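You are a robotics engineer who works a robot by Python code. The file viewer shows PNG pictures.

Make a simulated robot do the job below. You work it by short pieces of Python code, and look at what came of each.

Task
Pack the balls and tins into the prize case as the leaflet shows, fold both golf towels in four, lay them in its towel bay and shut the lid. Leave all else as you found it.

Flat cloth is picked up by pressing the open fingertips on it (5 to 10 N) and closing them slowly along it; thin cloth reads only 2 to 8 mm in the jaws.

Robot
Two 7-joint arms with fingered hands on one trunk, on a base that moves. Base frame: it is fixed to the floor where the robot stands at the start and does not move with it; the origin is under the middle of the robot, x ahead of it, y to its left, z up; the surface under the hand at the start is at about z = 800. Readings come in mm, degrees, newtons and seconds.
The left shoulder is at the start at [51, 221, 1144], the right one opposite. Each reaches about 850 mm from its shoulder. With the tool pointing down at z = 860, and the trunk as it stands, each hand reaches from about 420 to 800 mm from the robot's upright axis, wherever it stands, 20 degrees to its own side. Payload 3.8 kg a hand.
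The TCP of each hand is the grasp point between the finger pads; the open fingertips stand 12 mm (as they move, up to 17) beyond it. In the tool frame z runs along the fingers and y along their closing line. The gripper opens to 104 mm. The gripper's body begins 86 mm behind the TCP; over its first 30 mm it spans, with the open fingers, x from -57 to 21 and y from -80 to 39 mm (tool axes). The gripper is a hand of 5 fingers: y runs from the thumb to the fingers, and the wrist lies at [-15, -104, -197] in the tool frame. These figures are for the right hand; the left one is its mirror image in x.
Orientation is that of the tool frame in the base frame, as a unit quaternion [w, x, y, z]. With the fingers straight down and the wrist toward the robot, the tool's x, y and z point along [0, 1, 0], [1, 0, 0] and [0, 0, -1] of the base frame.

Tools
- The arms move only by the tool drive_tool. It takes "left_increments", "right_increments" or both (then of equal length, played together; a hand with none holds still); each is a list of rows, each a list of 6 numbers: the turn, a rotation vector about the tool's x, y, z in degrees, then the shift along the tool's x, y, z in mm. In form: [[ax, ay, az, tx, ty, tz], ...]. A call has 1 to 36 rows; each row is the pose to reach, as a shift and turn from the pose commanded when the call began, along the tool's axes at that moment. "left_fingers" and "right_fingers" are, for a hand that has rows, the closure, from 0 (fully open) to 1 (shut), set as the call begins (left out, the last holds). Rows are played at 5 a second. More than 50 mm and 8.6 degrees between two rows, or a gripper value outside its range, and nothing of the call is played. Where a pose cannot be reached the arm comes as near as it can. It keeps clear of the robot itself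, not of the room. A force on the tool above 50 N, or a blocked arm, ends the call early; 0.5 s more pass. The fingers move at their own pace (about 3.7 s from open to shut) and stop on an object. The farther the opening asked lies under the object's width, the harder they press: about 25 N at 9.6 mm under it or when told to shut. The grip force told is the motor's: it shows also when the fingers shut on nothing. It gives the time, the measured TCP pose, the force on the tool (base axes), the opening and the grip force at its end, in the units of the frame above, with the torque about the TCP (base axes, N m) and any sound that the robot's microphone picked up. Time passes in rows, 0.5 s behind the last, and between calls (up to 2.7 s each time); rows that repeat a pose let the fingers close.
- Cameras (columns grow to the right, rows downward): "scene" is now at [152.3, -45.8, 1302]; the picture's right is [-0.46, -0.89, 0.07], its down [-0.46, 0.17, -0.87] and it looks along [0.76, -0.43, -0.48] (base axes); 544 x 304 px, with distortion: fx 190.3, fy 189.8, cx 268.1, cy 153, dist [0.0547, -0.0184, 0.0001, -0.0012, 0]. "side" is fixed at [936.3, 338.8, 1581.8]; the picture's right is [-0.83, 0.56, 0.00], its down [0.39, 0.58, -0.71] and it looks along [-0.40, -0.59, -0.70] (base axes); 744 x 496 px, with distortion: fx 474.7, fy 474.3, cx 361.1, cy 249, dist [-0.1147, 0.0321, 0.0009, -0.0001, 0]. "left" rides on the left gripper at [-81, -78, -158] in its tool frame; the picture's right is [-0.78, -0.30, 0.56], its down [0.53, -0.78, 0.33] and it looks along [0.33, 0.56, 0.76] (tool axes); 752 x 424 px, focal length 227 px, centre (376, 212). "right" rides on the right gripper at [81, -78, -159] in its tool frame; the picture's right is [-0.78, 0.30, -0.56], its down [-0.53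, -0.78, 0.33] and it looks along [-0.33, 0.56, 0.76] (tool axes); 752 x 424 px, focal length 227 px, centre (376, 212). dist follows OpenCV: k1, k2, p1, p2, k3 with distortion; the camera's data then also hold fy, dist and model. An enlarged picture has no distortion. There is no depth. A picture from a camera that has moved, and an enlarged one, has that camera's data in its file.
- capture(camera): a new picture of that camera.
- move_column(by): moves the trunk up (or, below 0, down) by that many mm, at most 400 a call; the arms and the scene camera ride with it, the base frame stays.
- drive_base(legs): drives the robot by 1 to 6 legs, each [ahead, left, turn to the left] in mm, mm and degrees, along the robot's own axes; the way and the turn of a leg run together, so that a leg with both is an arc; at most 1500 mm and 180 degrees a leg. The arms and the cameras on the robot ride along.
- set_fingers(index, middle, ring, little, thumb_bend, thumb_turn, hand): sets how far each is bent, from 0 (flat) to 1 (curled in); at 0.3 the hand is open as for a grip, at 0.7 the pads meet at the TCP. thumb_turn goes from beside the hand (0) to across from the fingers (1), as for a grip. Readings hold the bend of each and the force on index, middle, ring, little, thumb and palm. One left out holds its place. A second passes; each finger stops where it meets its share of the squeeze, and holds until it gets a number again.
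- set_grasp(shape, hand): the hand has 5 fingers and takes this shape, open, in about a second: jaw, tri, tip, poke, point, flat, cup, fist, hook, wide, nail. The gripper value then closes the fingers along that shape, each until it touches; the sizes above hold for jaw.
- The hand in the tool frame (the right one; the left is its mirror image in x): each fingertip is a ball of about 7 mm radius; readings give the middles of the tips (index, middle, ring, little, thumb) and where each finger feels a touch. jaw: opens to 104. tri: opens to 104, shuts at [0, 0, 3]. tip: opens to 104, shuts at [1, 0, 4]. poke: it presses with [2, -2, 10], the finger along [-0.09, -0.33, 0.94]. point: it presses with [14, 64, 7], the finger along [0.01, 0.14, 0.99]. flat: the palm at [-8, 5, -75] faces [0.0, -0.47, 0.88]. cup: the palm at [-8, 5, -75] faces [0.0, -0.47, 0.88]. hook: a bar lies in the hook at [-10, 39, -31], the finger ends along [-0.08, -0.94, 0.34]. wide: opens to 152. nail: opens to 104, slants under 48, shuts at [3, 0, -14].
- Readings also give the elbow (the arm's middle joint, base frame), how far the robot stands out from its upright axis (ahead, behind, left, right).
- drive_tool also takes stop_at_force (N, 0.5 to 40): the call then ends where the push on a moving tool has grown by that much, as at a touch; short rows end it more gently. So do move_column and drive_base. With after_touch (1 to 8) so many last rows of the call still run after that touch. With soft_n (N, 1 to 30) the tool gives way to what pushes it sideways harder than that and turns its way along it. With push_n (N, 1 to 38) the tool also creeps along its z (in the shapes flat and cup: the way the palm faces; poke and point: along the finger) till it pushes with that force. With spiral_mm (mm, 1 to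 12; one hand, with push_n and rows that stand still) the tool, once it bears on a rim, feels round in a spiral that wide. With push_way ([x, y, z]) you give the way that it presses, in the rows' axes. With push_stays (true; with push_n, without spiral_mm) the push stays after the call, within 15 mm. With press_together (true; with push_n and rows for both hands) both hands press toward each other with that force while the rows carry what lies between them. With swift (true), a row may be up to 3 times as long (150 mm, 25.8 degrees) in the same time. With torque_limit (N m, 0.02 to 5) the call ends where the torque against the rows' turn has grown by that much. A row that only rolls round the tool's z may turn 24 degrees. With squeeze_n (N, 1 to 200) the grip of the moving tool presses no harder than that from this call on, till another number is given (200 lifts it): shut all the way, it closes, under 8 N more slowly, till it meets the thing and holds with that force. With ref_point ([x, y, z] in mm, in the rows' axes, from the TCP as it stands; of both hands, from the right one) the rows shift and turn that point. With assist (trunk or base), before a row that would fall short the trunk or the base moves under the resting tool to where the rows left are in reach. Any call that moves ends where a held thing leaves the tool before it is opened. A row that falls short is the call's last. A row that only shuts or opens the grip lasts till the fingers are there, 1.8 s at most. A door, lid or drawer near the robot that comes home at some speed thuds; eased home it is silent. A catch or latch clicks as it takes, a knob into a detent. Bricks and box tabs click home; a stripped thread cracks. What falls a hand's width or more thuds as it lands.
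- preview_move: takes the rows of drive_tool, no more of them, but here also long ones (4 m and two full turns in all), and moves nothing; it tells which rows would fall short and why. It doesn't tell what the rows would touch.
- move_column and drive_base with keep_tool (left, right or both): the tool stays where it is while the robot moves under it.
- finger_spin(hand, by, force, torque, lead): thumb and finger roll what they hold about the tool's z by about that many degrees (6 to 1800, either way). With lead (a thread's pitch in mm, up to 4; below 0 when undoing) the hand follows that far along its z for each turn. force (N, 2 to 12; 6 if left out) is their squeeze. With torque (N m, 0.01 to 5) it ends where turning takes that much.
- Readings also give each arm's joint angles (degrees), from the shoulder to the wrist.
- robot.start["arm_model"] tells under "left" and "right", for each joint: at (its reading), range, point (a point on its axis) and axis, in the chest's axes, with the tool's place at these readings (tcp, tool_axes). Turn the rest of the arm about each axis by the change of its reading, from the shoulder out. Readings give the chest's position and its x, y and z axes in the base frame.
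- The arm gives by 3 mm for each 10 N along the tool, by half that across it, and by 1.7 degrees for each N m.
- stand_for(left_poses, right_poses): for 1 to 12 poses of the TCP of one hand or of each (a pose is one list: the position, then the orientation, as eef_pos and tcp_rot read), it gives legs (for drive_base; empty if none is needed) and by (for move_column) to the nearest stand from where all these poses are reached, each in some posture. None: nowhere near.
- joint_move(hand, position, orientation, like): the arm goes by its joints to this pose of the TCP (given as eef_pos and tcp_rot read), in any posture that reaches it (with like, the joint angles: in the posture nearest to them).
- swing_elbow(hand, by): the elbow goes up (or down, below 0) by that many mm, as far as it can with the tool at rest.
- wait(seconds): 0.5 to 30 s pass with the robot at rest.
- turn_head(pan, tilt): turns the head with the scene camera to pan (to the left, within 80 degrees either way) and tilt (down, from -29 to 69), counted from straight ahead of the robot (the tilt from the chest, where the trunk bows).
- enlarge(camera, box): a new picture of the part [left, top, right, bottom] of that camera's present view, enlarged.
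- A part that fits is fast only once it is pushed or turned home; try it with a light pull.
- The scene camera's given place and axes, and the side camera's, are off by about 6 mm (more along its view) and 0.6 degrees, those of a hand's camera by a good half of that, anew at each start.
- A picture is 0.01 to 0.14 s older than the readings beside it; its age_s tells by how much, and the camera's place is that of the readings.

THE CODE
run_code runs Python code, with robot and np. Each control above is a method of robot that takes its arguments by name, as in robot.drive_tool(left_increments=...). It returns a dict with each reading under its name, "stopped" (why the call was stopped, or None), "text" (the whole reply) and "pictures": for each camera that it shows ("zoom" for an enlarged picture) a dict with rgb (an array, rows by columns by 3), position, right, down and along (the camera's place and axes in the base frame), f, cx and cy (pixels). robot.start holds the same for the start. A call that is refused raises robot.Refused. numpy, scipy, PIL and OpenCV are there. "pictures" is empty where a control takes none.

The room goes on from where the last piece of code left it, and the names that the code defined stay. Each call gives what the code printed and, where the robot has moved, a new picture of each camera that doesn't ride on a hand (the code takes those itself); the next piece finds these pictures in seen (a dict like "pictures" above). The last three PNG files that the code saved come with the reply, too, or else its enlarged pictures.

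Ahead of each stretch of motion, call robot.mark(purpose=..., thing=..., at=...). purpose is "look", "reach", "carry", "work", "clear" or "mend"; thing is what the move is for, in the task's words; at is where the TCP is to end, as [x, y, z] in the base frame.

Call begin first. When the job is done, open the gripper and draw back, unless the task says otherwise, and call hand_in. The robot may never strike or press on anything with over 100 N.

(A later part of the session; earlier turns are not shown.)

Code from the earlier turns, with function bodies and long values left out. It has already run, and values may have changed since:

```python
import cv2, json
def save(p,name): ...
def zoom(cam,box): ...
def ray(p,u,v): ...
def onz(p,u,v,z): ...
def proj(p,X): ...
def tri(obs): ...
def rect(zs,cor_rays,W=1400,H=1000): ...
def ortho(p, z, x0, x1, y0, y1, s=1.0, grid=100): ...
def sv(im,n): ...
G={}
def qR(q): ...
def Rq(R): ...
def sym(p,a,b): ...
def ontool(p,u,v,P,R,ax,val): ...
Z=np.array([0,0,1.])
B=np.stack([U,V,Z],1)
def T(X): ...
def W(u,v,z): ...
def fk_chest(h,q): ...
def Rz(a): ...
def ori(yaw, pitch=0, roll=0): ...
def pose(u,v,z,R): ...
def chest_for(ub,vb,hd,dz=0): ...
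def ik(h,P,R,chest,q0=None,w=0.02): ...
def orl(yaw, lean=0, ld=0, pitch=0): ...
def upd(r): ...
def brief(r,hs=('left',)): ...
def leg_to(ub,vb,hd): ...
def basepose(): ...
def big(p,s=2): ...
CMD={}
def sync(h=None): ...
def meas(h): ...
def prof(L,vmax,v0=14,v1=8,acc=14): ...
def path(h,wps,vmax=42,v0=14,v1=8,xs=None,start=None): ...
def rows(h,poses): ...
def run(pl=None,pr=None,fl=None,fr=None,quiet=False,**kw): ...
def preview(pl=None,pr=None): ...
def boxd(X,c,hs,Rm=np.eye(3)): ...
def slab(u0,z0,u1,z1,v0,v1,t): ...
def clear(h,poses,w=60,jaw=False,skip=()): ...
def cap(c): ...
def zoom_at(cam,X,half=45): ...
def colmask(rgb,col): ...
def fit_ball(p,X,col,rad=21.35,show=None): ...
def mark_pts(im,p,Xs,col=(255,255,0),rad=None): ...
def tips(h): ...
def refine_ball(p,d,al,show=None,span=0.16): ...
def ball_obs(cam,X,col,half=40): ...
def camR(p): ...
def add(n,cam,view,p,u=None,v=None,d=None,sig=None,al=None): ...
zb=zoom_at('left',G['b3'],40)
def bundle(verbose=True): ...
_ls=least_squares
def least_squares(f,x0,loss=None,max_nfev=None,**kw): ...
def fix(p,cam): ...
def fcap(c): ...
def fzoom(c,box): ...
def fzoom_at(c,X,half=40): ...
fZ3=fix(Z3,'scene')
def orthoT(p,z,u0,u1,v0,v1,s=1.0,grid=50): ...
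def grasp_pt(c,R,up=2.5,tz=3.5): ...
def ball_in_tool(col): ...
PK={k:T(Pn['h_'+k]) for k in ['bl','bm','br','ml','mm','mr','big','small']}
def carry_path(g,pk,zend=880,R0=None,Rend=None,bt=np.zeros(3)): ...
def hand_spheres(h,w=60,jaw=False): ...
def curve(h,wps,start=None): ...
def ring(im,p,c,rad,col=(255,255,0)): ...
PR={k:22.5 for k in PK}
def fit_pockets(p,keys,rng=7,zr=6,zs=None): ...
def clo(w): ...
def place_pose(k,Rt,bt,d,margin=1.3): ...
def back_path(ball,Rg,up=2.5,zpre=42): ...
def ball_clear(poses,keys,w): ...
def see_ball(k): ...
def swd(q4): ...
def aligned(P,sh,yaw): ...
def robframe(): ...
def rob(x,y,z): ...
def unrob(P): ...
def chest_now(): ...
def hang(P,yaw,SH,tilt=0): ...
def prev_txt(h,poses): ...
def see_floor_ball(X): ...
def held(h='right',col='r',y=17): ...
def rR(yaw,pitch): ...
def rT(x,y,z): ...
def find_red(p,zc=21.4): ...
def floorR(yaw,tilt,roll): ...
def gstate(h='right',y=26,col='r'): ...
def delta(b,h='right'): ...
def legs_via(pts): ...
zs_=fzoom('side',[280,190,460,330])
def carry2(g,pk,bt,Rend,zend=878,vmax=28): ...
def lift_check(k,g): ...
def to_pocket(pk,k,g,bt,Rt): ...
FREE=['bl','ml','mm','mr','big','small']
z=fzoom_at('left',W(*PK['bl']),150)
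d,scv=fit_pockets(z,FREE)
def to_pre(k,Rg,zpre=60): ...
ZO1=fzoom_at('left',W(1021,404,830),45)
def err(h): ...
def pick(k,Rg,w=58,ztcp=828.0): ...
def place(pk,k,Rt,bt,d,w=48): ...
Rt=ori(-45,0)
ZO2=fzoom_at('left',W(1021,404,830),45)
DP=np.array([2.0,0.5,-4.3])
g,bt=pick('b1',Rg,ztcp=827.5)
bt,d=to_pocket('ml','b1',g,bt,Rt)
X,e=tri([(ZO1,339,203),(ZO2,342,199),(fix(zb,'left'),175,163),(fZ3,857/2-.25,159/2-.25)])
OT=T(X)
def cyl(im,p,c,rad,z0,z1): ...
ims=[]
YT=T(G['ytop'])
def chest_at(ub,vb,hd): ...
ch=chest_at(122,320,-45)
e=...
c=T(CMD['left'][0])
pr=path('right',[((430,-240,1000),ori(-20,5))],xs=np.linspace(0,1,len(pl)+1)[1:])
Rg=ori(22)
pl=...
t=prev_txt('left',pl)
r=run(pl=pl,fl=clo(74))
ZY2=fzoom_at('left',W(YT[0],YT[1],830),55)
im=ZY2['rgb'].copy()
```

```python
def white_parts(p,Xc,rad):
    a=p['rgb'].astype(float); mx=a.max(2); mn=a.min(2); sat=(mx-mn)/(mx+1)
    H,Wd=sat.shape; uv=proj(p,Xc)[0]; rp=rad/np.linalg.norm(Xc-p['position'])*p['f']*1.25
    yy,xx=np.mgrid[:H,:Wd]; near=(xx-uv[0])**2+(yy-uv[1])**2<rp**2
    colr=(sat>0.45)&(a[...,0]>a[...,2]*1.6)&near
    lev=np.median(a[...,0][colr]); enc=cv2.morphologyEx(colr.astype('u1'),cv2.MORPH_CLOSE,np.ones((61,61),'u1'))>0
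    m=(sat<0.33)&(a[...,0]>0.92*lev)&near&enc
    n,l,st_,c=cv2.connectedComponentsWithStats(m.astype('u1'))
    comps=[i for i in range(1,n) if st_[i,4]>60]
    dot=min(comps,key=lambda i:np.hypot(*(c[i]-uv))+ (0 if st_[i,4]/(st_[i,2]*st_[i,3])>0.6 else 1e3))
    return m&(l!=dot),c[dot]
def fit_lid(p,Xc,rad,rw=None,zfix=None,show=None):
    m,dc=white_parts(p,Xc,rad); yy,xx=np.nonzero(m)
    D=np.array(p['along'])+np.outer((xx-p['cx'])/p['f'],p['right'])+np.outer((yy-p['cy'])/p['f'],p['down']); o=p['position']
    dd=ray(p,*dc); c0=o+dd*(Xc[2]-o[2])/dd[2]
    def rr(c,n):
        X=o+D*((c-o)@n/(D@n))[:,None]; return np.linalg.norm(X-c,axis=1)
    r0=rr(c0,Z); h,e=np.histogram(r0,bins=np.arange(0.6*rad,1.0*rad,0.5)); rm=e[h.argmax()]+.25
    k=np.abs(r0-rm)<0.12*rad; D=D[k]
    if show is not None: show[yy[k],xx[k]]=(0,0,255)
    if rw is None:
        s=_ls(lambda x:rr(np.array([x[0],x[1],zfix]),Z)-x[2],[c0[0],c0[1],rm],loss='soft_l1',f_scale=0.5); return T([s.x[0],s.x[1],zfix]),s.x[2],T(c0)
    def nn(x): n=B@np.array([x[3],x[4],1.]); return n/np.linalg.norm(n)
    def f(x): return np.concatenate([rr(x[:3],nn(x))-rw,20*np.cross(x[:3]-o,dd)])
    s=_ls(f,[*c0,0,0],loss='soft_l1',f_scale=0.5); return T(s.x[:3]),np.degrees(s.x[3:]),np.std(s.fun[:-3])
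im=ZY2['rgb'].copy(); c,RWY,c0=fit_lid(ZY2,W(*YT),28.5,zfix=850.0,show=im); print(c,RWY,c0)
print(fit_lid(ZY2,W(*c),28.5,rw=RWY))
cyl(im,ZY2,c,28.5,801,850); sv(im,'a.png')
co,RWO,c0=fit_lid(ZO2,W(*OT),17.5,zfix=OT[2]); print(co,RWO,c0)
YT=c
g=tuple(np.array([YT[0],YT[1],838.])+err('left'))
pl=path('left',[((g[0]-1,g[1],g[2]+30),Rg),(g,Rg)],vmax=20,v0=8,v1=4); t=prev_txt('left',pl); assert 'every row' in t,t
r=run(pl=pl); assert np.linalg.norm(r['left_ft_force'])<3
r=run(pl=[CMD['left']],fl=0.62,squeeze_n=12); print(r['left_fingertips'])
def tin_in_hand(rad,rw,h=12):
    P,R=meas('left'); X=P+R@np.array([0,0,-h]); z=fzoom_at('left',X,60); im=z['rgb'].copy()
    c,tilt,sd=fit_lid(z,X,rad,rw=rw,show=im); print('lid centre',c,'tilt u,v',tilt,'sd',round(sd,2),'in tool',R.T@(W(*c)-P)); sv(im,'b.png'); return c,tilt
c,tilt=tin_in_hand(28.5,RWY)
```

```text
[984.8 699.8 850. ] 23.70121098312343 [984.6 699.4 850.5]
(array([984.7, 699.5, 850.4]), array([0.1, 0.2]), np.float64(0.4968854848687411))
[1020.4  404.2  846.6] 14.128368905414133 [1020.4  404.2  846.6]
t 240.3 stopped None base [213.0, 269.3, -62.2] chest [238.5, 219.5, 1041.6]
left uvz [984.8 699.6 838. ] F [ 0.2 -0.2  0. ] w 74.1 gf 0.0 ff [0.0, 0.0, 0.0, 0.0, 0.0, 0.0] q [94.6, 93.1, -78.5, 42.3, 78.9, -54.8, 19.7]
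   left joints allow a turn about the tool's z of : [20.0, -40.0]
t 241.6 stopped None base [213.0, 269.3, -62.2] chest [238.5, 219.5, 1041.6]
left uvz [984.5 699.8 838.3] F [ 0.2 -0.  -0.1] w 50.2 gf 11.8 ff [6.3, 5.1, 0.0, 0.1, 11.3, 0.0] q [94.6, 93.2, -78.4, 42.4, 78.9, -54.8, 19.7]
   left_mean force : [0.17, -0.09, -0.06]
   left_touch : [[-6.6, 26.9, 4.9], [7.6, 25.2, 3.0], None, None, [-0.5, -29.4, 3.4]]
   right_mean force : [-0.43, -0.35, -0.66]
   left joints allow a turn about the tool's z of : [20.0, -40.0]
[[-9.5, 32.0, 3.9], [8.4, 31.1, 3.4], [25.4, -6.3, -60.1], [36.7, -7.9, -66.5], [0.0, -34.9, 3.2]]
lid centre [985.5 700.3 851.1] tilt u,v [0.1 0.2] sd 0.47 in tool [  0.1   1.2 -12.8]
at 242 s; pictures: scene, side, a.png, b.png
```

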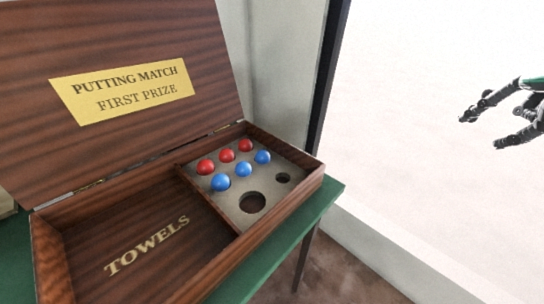

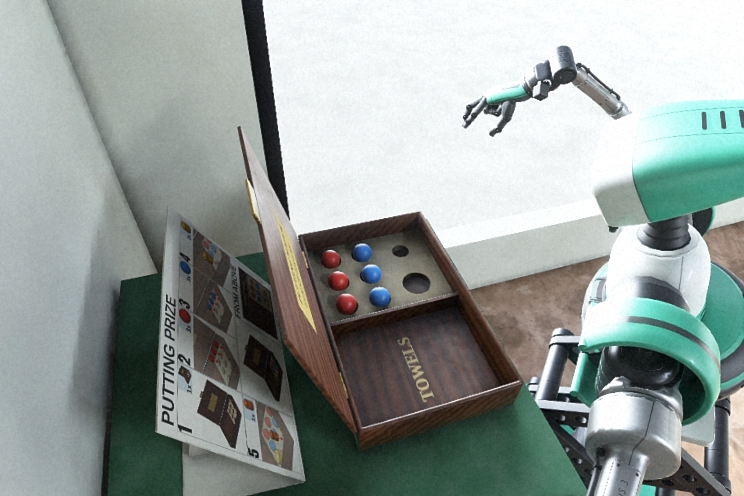

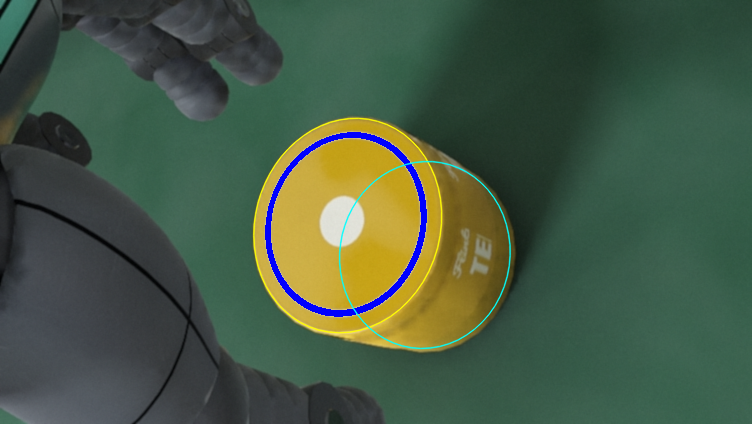

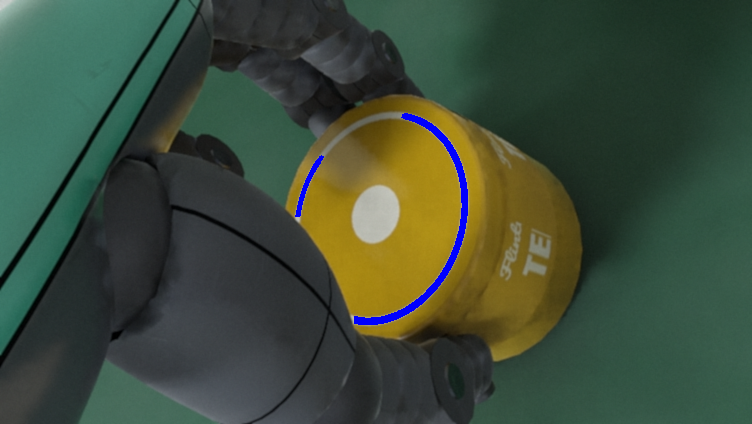

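```python
def safe(h,poses,w,lim=12,jaw=False,skip=('table',)):
    c=clear(h,poses,w,jaw,skip); t=prev_txt(h,poses); print(len(poses),c,t[:22] if 'every row' in t else t[:300]); assert 'every row' in t and all(v[0]>=lim for v in c.values())
robot.mark(purpose='carry',thing='yellow tin',at=list(W(PK['big'][0],PK['big'][1],848)))
r=run(pl=path('left',[((g[0]-6,g[1]-2,g[2]+35),None)],vmax=16,v0=6,v1=14)); c,tilt=tin_in_hand(28.5,RWY)
assert np.abs(tilt).max()<5
Rt=ori(-55); e=PK['big']+DP
pl=path('left',[((860,620,915),ori(5)),((690,460,945),ori(-32)),((590,250,950),ori(-52)),((e[0]+4,e[1]+50,925),Rt),((e[0],e[1],878),Rt)],vmax=32,v0=12,v1=6); safe('left',pl,52)
r=run(pl=pl); print('elbow',T(r['left_elbow'])); c,tilt=tin_in_hand(28.5,RWY)
z=fzoom_at('left',W(*PK['big']),150); d,scv=fit_pockets(z,FREE); print('pocket offset',d,scv)
im=z['rgb'].copy()
for kk in FREE: ring(im,z,PK[kk]+d,PR[kk])
sv(im,'a.png')
zs_=fzoom('side',[340,220,460,320]); ds,_=fit_pockets(zs_,FREE,zs=[0]); print('side',ds); im=zs_['rgb'].copy(); cyl(im,zs_,c,28.7,c[2]-50,c[2]); ring(im,zs_,PK['big']+ds,PR['big'],(255,0,255)); sv(im,'c.png')
```

```text
t 242.6 stopped None base [213.0, 269.3, -62.2] chest [238.4, 219.5, 1041.6]
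left uvz [978.7 698.1 873.5] F [ 0.1  0.1 -0.7] w 49.6 gf 11.4 ff [6.1, 5.4, 0.0, 0.1, 11.4, 0.0] q [97.0, 94.7, -72.7, 45.4, 73.2, -60.8, 19.8]
   left_touch : [[-7.5, 26.8, 4.0], [6.9, 26.1, 3.5], None, None, [0.4, -29.9, 3.1]]
   left joints allow a turn about the tool's z of : [30.0, -50.0]
lid centre [979.5 698.1 886.3] tilt u,v [ 0.7 -0.3] sd 0.47 in tool [ -0.3   0.8 -12.8]
31 {'wallF': (31.6, 30, 15)} left hand would fall short: row 18, 19, 20, 21, 22, 23, 24, 25, 26, 27 (row 18: joint 4 at its end (1 is at the shoulder); short by 21.0 mm and 2.0 degrees; another posture of the arm reaches the last pose; with assist the robot looks for a place from which the rows are in reach)
left fingertips at 
Traceback (most recent call last):
  File "code85", line 8, in <module>
    pl=path('left',[((860,620,915),ori(5)),((690,460,945),ori(-32)),((590,250,950),ori(-52)),((e[0]+4,e[1]+50,925),Rt),((e[0],e[1],878),Rt)],vmax=32,v0=12,v1=6); safe('left',pl,52)
                                                                                                                                                                  ~~~~^^^^^^^^^^^^^^
  File "code85", line 3, in safe
    c=clear(h,poses,w,jaw,skip); t=prev_txt(h,poses); print(len(poses),c,t[:22] if 'every row' in t else t[:300]); assert 'every row' in t and all(v[0]>=lim for v in c.values())
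                                                                                                                          ^^^^^^^^^^^^^^^^^^^^^^^^^^^^^^^^^^^^^^^^^^^^^^^^^^^^^^^
AssertionError
at 243 s; pictures: scene, side, b.png
```

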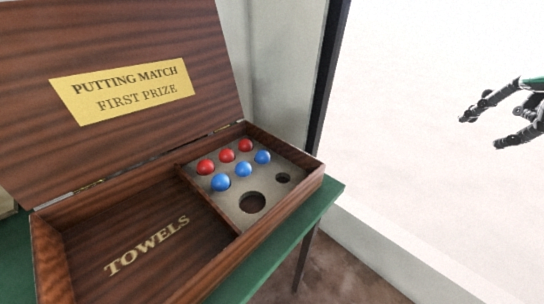

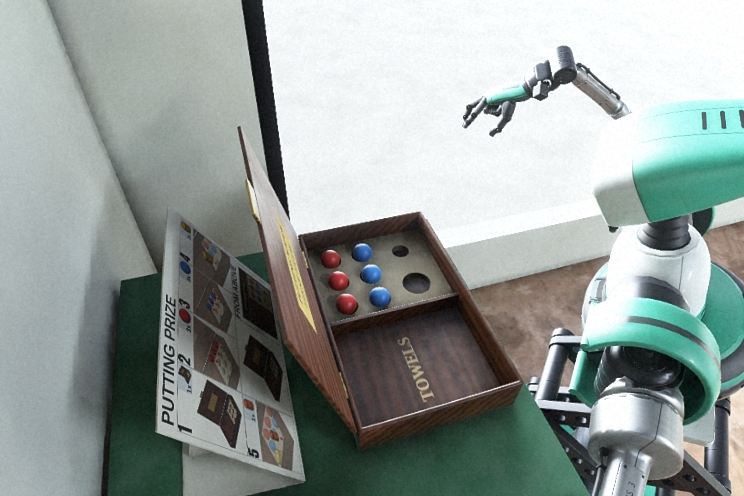

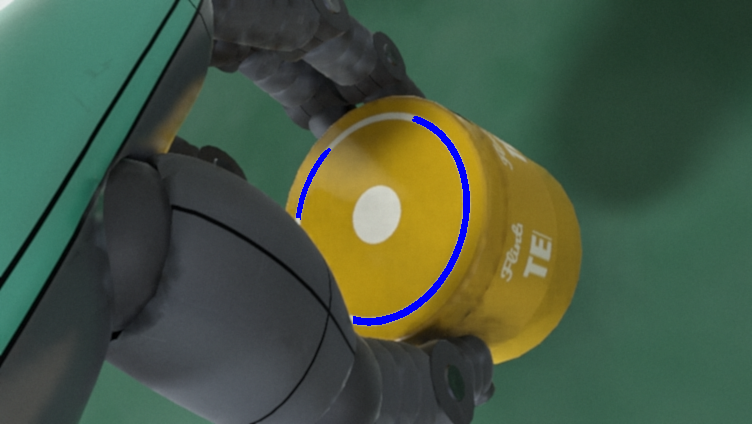

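```python
Rt=ori(-50)
pl=path('left',[((860,620,915),ori(0)),((700,480,940),ori(-45)),((650,330,945),ori(-66)),((615,170,942),ori(-58)),((e[0]+22,e[1]+14,918),Rt),((e[0],e[1],878),Rt)],vmax=32,v0=12,v1=6); safe('left',pl,52,20)
r=run(pl=pl); print('elbow',T(r['left_elbow'])); c,tilt=tin_in_hand(28.5,RWY)
z=fzoom_at('left',W(*PK['big']),150); d,scv=fit_pockets(z,FREE); print('pocket offset',d,scv)
im=z['rgb'].copy()
for kk in FREE: ring(im,z,PK[kk]+d,PR[kk])
sv(im,'a.png')
zs_=fzoom('side',[340,220,460,320]); ds,_=fit_pockets(zs_,FREE,zs=[0]); print('side',ds); im=zs_['rgb'].copy(); cyl(im,zs_,c,28.7,c[2]-50,c[2]); ring(im,zs_,PK['big']+ds,PR['big'],(255,0,255)); sv(im,'c.png')
```

```text
32 {'lid': (31.9, 16, 11), 'wallF': (29.5, 31, 15)} every row is in reach

t 249.6 stopped None base [213.0, 269.3, -62.2] chest [238.5, 219.2, 1041.1]
left uvz [489.6   3.4 878.2] F [ 0.3  0.1 -0.5] w 49.3 gf 11.6 ff [6.2, 5.3, 0.0, 0.1, 11.4, 0.0] q [106.4, 39.2, -81.3, 126.4, 58.4, -90.8, 79.6]
   left_touch : [[-6.1, 27.3, 4.3], [6.6, 26.9, 2.4], None, None, [0.1, -30.1, 2.8]]
   left joints allow a turn about the tool's z of : [230.0, -130.0]
elbow [ 630.7  354.7 1033. ]
lid centre [490.    3.4 891.4] tilt u,v [ 0.2 -0.9] sd 0.48 in tool [  0.3   0.3 -13.2]
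pocket offset [ 2.1  0.1 -3.8] 114.87174075904173
side [-1.7  1.2  0. ]
at 250 s; pictures: scene, side, b.png, a.png, c.png
```

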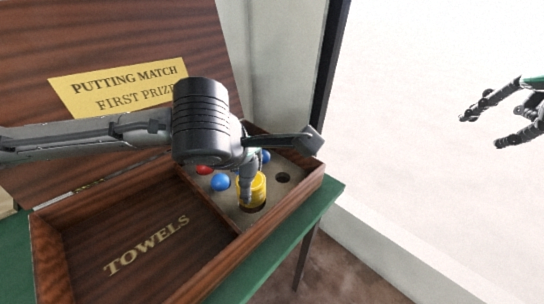

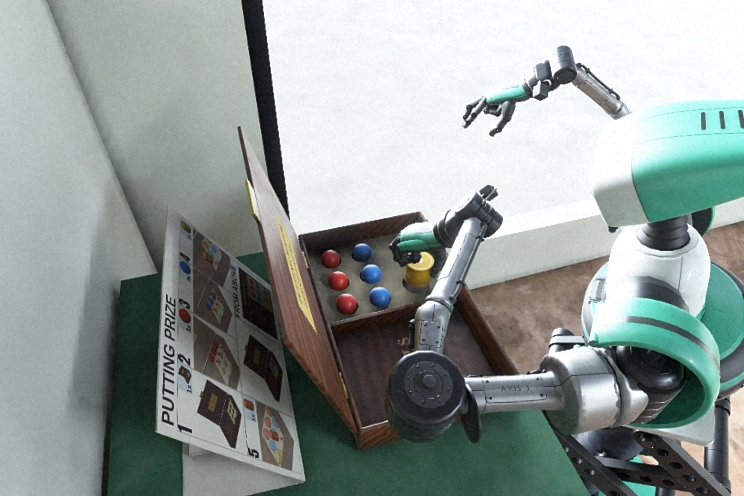

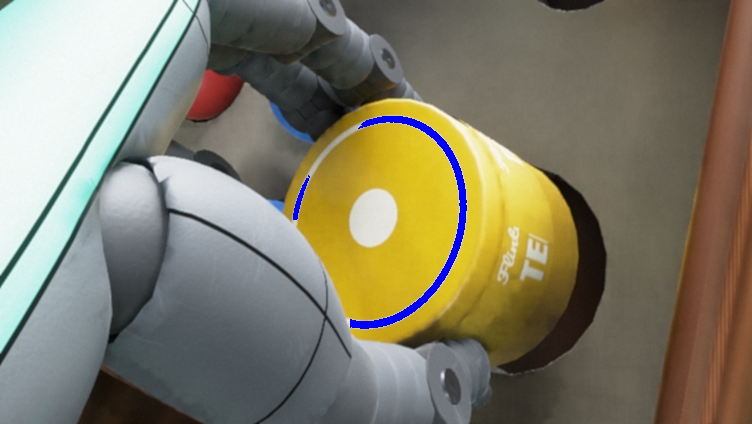

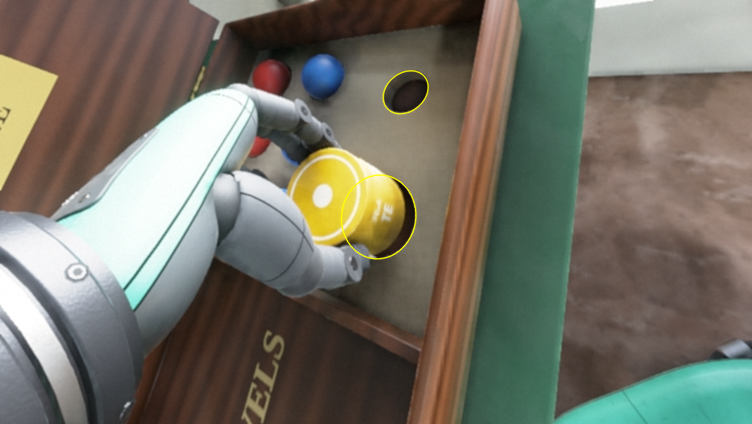

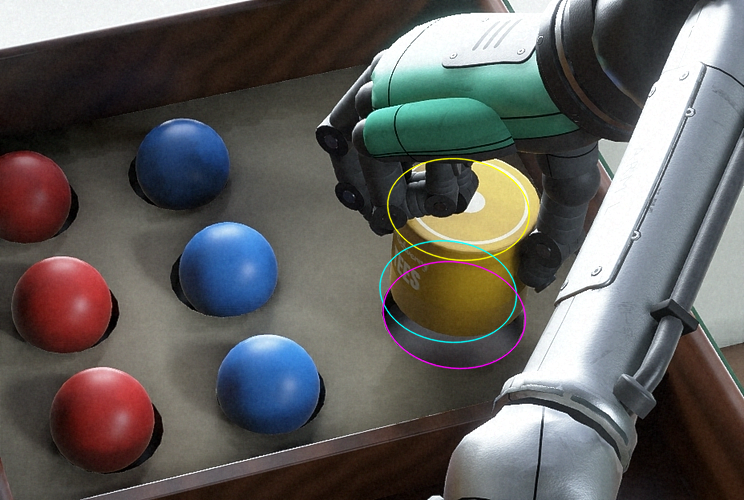

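```python
p0=T(CMD['left'][0]); tgt=p0+np.array([0.7,-0.3,0])
pl=path('left',[((tgt[0],tgt[1],868),Rt),((tgt[0],tgt[1],842),Rt)],vmax=5,v0=5,v1=2)
r=run(pl=pl,stop_at_force=3); c,tilt=tin_in_hand(28.5,RWY)
save(fzoom('side',[340,220,460,320]),'c.png')
```

```text
left resync, off by [ 0.  -1.4  4.1]
t 251.9 stopped stopped in row 8 (left hand): the force on the tool changed by as much as was asked; the commanded pose now lies on the row's line, as far along as the tool got base [213.0, 269.3, -62.2] chest [238.5, 219.4, 1041.0]
left uvz [490.9   2.5 846.1] F [ 0.4  0.1 -0.2] w 49.6 gf 11.6 ff [6.4, 5.3, 0.0, 0.0, 11.8, 0.0] q [102.9, 39.6, -84.0, 126.7, 53.3, -88.6, 80.6]
   left_touch : [[-6.7, 27.4, 4.8], [6.5, 26.2, 3.1], None, None, [-0.2, -30.3, 3.0]]
   left joints allow a turn about the tool's z of : [230.0, -100.0]
   stopped in row 8 (left hand) : the force on the tool changed by as much as was asked; the commanded pose now lies on the row's line, as far along as the tool got
lid centre [491.3   2.9 859. ] tilt u,v [ 0.3 -0.5] sd 0.48 in tool [  0.5  -0.  -12.9]
at 252 s; pictures: scene, side, b.png, c.png
```

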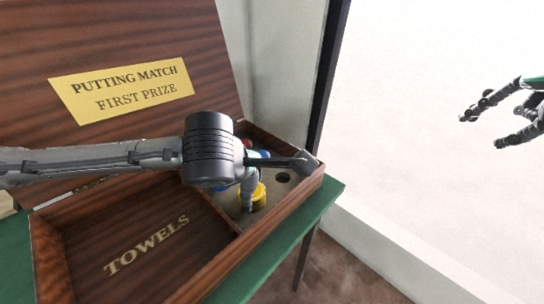

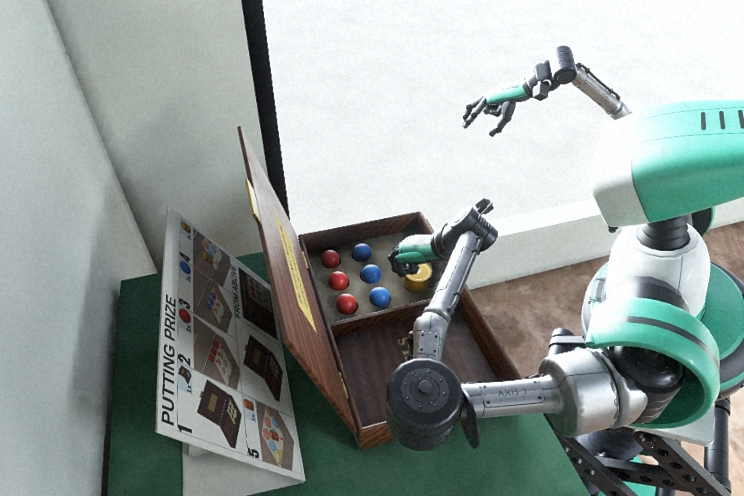

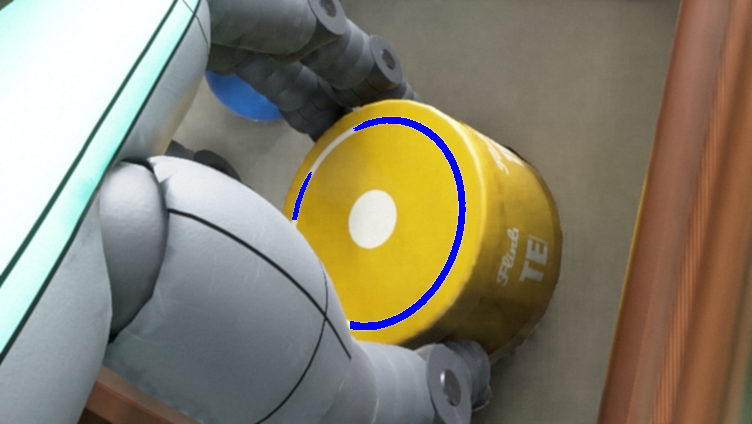

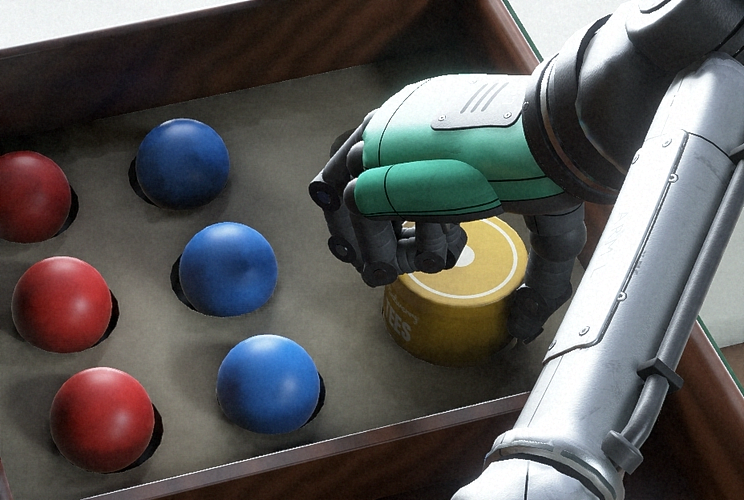

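```python
robot.mark(purpose='clear',thing='yellow tin',at=list(CMD['left'][0]))
r=run(pl=[CMD['left']],fl=clo(62)); FREE=['small']
c0=T(CMD['left'][0]); Rg=ori(-37); OT=co
pl=path('left',[((c0[0],c0[1]+1,c0[2]+45),None),((520,40,925),ori(-52)),((615,170,935),ori(-58)),((655,335,935),ori(-66)),((760,460,915),ori(-50)),((940,445,895),Rg),((OT[0]-12,OT[1]+6,884),Rg)],vmax=46,v0=10,v1=8); safe('left',pl,62,15)
robot.mark(purpose='reach',thing='orange tin',at=list(W(OT[0],OT[1],836)))
r=run(pl=pl); print('elbow',T(r['left_elbow']))
z=fzoom_at('left',W(OT[0],OT[1],835),40); im=z['rgb'].copy(); c,tilt,sd=fit_lid(z,W(*OT),17.5,rw=RWO,show=im); print(c,tilt,sd,fit_lid(z,W(*OT),17.5,zfix=OT[2])); cyl(im,z,c,17.5,801,c[2]); sv(im,'a.png')
save(fzoom('side',[280,190,460,330]),'b.png')
```

```text
t 253.4 stopped None base [213.0, 269.3, -62.2] chest [238.6, 219.3, 1041.1]
left uvz [491.    2.4 846.1] F [ 0.2 -0.  -0.1] w 62.0 gf 0.1 ff [0.0, 0.1, 0.0, 0.1, 0.0, 0.0] q [102.9, 39.6, -84.0, 126.7, 53.3, -88.6, 80.6]
   left_mean force : [0.27, -0.03, 0.05]
   right_mean force : [-0.65, 0.07, -0.76]
   left joints allow a turn about the tool's z of : [230.0, -100.0]
22 {'lid': (22.1, 10, 12), 'leaflet': (37.1, 21, 6), 'wallF': (24.3, 0, 15)} every row is in reach

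t 258.4 stopped None base [212.9, 269.3, -62.2] chest [238.5, 219.7, 1041.9]
left uvz [1008.5  410.9  884.4] F [-0.1 -0.3  0.3] w 62.0 gf 0.0 ff [0.0, 0.1, 0.0, 0.1, 0.1, 0.0] q [103.6, 74.3, -72.7, 43.6, 94.5, -65.4, -26.2]
   left joints allow a turn about the tool's z of : [10.0, -100.0]
elbow [ 610.9  531.2 1034.1]
[1020.6  403.9  847. ] [0.1 0. ] 0.27459817498701505 (array([1020.9,  403.9,  846.6]), np.float64(14.138642327972388), array([1020.8,  403.9,  846.6]))
at 258 s; pictures: scene, side, a.png, b.png
```

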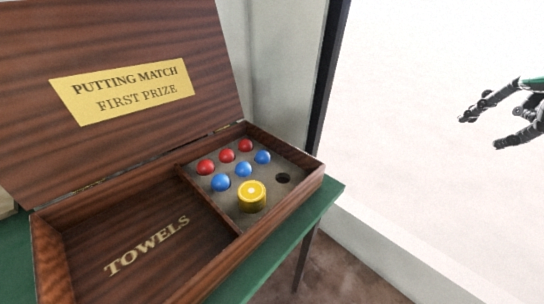

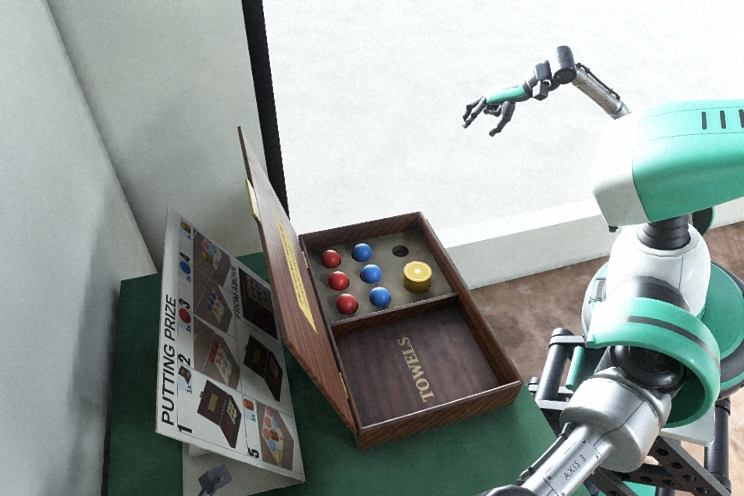

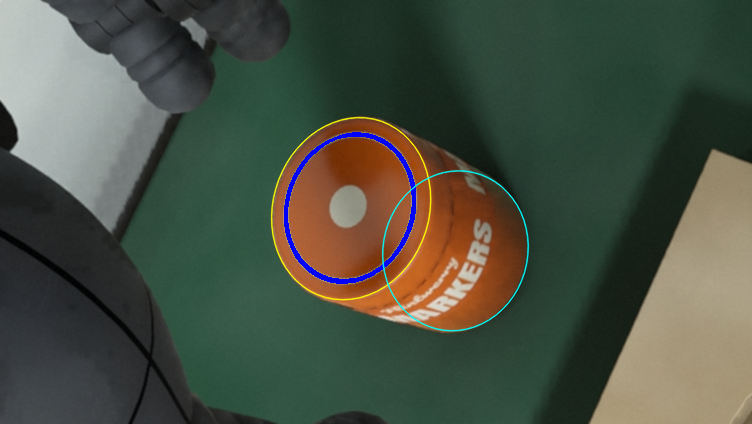

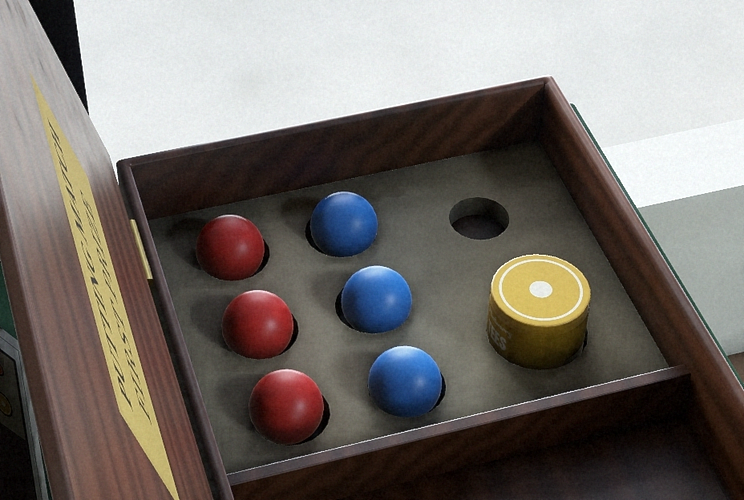

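```python
OT=np.array([1020.8,403.9,846.6])
g=tuple(np.array([OT[0],OT[1],836.])+err('left'))
pl=path('left',[((g[0]-1,g[1],g[2]+28),Rg),(g,Rg)],vmax=18,v0=8,v1=4); safe('left',pl,52,12)
r=run(pl=pl,fl=clo(50)); assert np.linalg.norm(r['left_ft_force'])<3
r=run(pl=[CMD['left']],fl=0.84,squeeze_n=11); c,tilt=tin_in_hand(17.5,RWO,11)
robot.mark(purpose='carry',thing='orange tin',at=list(W(PK['small'][0],PK['small'][1],844)))
pl=path('left',[((g[0]-2,g[1]+1,g[2]+24),None),((g[0]-14,g[1]+8,g[2]+48),None)],vmax=16,v0=6,v1=14); safe('left',pl,35,12)
r=run(pl=pl); c,tilt=tin_in_hand(17.5,RWO,11); assert np.abs(tilt).max()<5
Rt=ori(-48); e=PK['small']+DP
pl=path('left',[((930,450,905),Rg),((750,465,935),ori(-50)),((655,335,942),ori(-66)),((615,150,938),ori(-58)),((e[0]+25,e[1]+30,915),Rt),((e[0],e[1],874),Rt)],vmax=32,v0=12,v1=6); safe('left',pl,35,15)
r=run(pl=pl); print('elbow',T(r['left_elbow'])); c,tilt=tin_in_hand(17.5,RWO,11)
z=fzoom_at('left',W(*PK['small']),60); im=z['rgb'].copy()
for dz in (-3.5,-4.5):
    d,scv=fit_pockets(z,FREE,zs=[dz]); print('pocket offset',d,scv,PK['small']+d)
ring(im,z,PK['small']+d,PR['small']); cyl(im,z,c,17.5,c[2]-46,c[2]); sv(im,'a.png')
zs_=fzoom('side',[350,215,450,295]); ds,_=fit_pockets(zs_,FREE,zs=[0]); print('side',ds); im=zs_['rgb'].copy(); cyl(im,zs_,c+np.array([-4,0,3]),17.5,c[2]-43,c[2]+3); ring(im,zs_,PK['small']+ds,PR['small'],(255,0,255)); sv(im,'c.png')
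```

```text
4 {'leaflet': (20.5, 3, 6)} every row is in reach

t 260.3 stopped None base [213.0, 269.3, -62.2] chest [238.5, 219.9, 1041.9]
left uvz [1020.3  404.1  836.1] F [0.3 0.2 0.2] w 49.9 gf 0.0 ff [0.0, 0.1, 0.0, 0.0, 0.0, 0.0] q [97.0, 70.4, -71.5, 37.6, 98.2, -60.1, -30.3]
   left joints allow a turn about the tool's z of : [10.0, -90.0]
t 261.6 stopped None base [213.0, 269.3, -62.2] chest [238.5, 219.8, 1041.9]
left uvz [1020.6  403.9  836.5] F [ 0.2  0.3 -0.2] w 28.8 gf 10.6 ff [6.1, 4.3, 0.1, 0.0, 10.7, 0.1] q [97.1, 70.3, -71.5, 37.4, 98.1, -60.2, -30.4]
   left_mean force : [0.42, 0.04, 0.12]
   left_touch : [[-8.0, 16.5, 3.8], [6.9, 16.5, 3.9], None, None, [-0.4, -17.4, 3.2]]
   right_mean force : [-0.59, -0.04, -0.45]
   left joints allow a turn about the tool's z of : [10.0, -90.0]
lid centre [1021.7  403.   847.1] tilt u,v [ 0.7 -0.9] sd 0.29 in tool [  0.    1.5 -10.6]
4 {'leaflet': (21.0, 0, 6)} every row is in reach

t 262.9 stopped None base [212.9, 269.3, -62.2] chest [238.5, 219.2, 1040.9]
left uvz [1006.4  412.9  884.1] F [-0.  -0.3 -0.7] w 28.8 gf 11.2 ff [6.1, 4.4, 0.0, 0.0, 10.6, 0.1] q [105.7, 75.5, -76.2, 45.1, 96.0, -64.7, -25.7]
   left_touch : [[-7.6, 16.8, 4.1], [7.1, 15.6, 3.9], None, None, [0.2, -17.1, 2.8]]
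   left joints allow a turn about the tool's z of : [10.0, -100.0]
lid centre [1007.6  411.7  894.5] tilt u,v [ 0.7 -1.2] sd 0.29 in tool [ -0.2   1.8 -10.4]
31 {'lid': (27.7, 14, 18), 'wallF': (31.8, 30, 15), 'wallR': (26.5, 30, 9)} every row is in reach

t 269.5 stopped None base [213.0, 269.3, -62.2] chest [238.3, 219.4, 1041.7]
left uvz [490.6 -95.1 873.8] F [ 0.2 -0.  -0.8] w 29.4 gf 10.9 ff [6.6, 4.3, 0.1, 0.0, 10.4, 0.0] q [105.7, 21.9, -82.5, 103.6, 54.8, -88.9, 76.2]
   left_touch : [[-7.1, 16.8, 4.1], [7.3, 16.6, 3.2], None, None, [-0.3, -17.5, 3.7]]
   left joints allow a turn about the tool's z of : [160.0, -120.0]
elbow [ 600.7  271.8 1030.1]
lid centre [491.3 -95.6 884.4] tilt u,v [ 0.9 -0.8] sd 0.28 in tool [  0.2   0.8 -10.6]
pocket offset [ 1.4 -1.  -3.5] 56.604235015190525 [490.6 -97.2 823.5]
pocket offset [ 1.8 -1.1 -4.5] 57.06324989887686 [491.  -97.2 822.5]
side [-0.5  1.1  0. ]
at 270 s; pictures: scene, side, b.png, a.png, c.png
```

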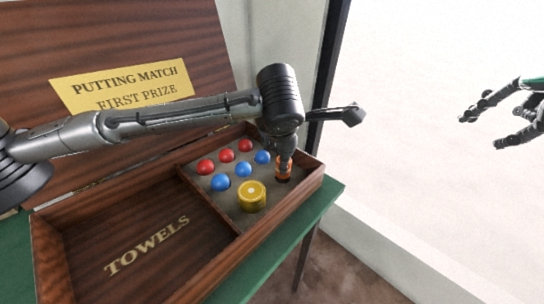

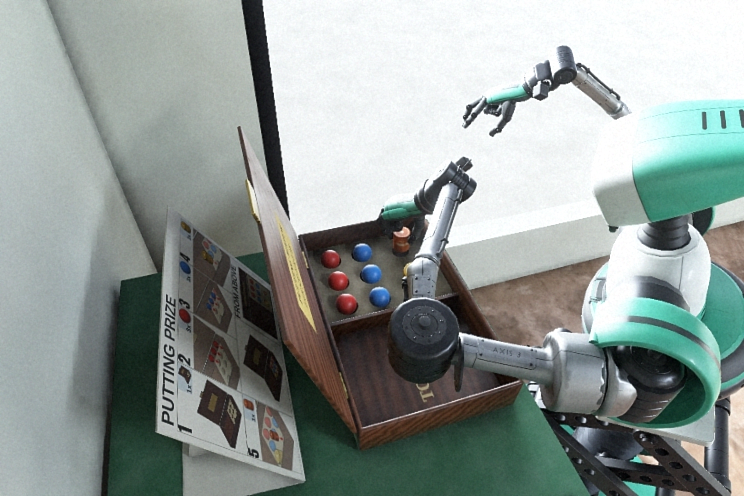

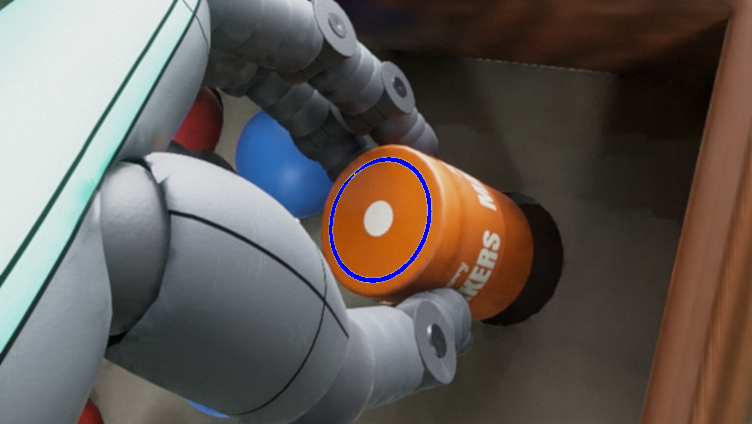

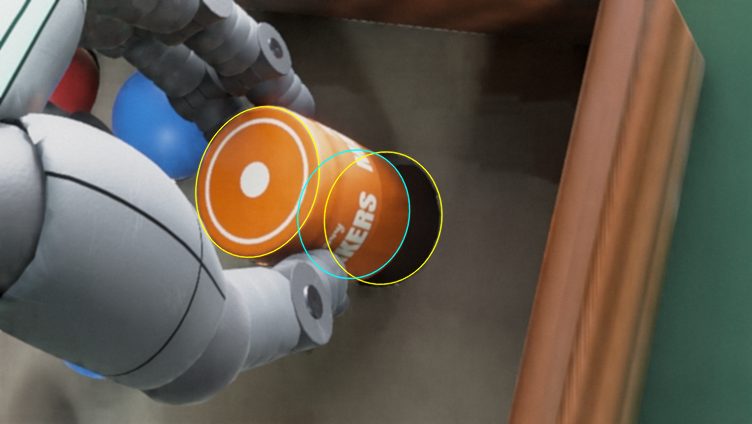

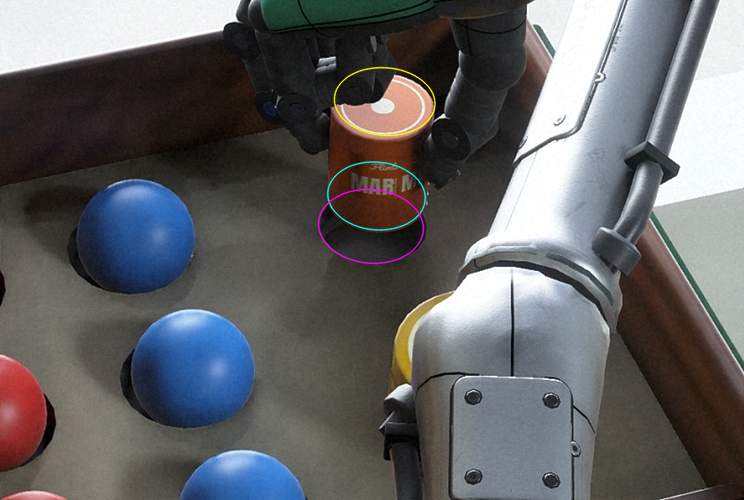

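```python
p0=T(CMD['left'][0]); tgt=p0+np.array([0.8,-1.7,0])
pl=path('left',[((tgt[0],tgt[1],866),Rt),((tgt[0],tgt[1],840),Rt)],vmax=5,v0=5,v1=2)
r=run(pl=pl,stop_at_force=3); c,tilt=tin_in_hand(17.5,RWO,11)
if c[2]<858:
    robot.mark(purpose='clear',thing='orange tin',at=list(CMD['left'][0]))
    r=run(pl=[CMD['left']],fl=clo(42))
save(fzoom('side',[340,215,460,310]),'c.png')
```

```text
left resync, off by [-0.1  1.   4.1]
t 271.6 stopped stopped in row 7 (left hand): the force on the tool changed by as much as was asked; the commanded pose now lies on the row's line, as far along as the tool got base [213.0, 269.3, -62.2] chest [238.5, 219.3, 1041.2]
left uvz [491.9 -96.3 844.1] F [ 0.1  0.3 -0.7] w 29.8 gf 11.0 ff [6.6, 4.4, 0.0, 0.0, 10.6, 0.0] q [103.8, 22.2, -85.3, 103.7, 52.2, -86.3, 77.6]
   left_touch : [[-7.5, 16.4, 4.7], [7.2, 15.1, 3.2], None, None, [0.1, -18.3, 2.8]]
   left joints allow a turn about the tool's z of : [160.0, -120.0]
   stopped in row 7 (left hand) : the force on the tool changed by as much as was asked; the commanded pose now lies on the row's line, as far along as the tool got
lid centre [492.2 -96.5 854.8] tilt u,v [ 0.7 -0.6] sd 0.29 in tool [  0.2   0.4 -10.7]
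t 273.1 stopped None base [213.0, 269.3, -62.2] chest [238.5, 219.2, 1041.2]
left uvz [491.2 -95.8 843.6] F [0.3 0.1 0. ] w 41.9 gf 0.0 ff [0.1, 0.0, 0.1, 0.1, 0.1, 0.0] q [103.7, 22.3, -85.3, 103.8, 52.1, -86.3, 77.7]
   left_mean force : [0.23, 0.06, -0.01]
   right_mean force : [-0.67, -0.14, -0.41]
   left joints allow a turn about the tool's z of : [160.0, -120.0]
at 273 s; pictures: scene, side, b.png, c.png
```

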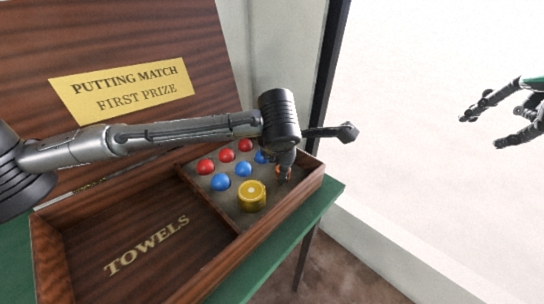

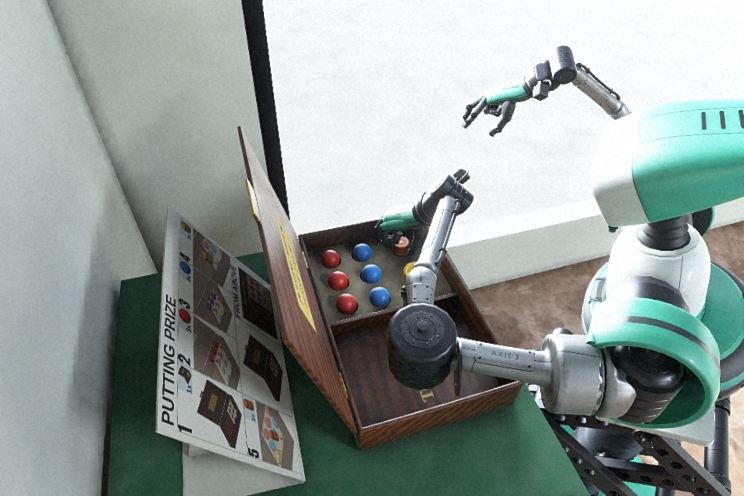

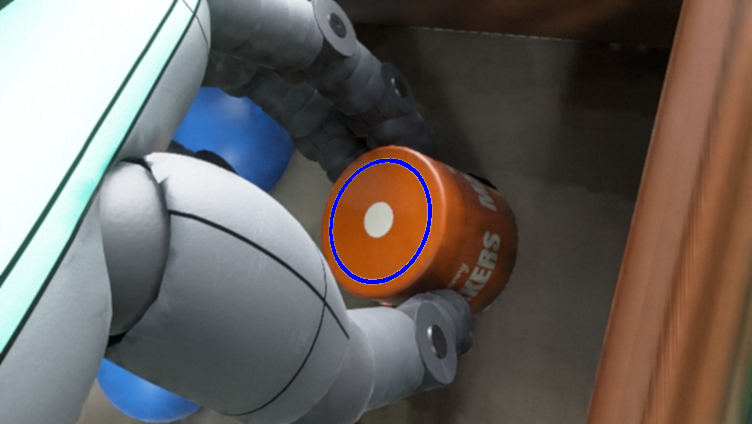

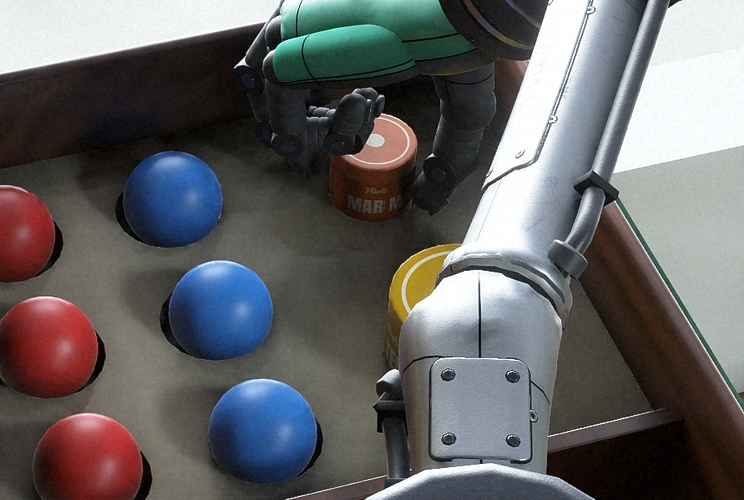

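```python
c0=T(CMD['left'][0])
pl=path('left',[((c0[0],c0[1],c0[2]+50),None),((560,60,960),ori(-45,5))],vmax=42,v0=10); safe('left',pl,42,10)
robot.mark(purpose='clear',thing='orange tin',at=list(pl[-1][0]))
r=run(pl=pl,quiet=True)
save(fzoom('side',[280,190,460,330]),'b.png')
robot.mark(purpose='reach',thing='grey golf towel',at=list(W(603,765,810)))
r=upd(robot.drive_base(legs=[leg_to(10,627,0)])); print(basepose(),r['stopped'])
r=upd(robot.move_column(by=100)); r=upd(robot.turn_head(pan=8,tilt=38)); sync(); brief(r,('left','right'))
a=fcap('scene'); sv(orthoT(a,802,330,900,330,1200,1.5,50),'a.png')
```

```text
9 {'wallF': (28.9, 0, 15), 'wallR': (21.4, 0, 11)} every row is in reach

(np.float64(13.453201459786172), np.float64(626.0835817768123), np.float64(0.0)) None
t 281.2 stopped None base [204.1, 591.9, -17.8] chest [215.8, 588.3, 1151.0]
left uvz [ 506.   748.9 1058.7] F [ 0.1  0.4 -0.2] w 41.9 gf 0.0 ff [0.0, 0.0, 0.0, 0.0, 0.0, 0.1] q [76.3, 43.4, -48.1, 124.1, 49.6, -102.9, 58.8]
right uvz [ 483.2  275.6 1097. ] F [ 0.1 -0.5 -0.5] w 51.1 gf 0.1 ff [0.0, 0.0, 0.1, 0.0, 0.0, 0.0] q [22.8, 96.9, 7.4, 120.5, 85.6, -69.5, 32.5]
at 281 s; pictures: scene, side, b.png, a.png
```

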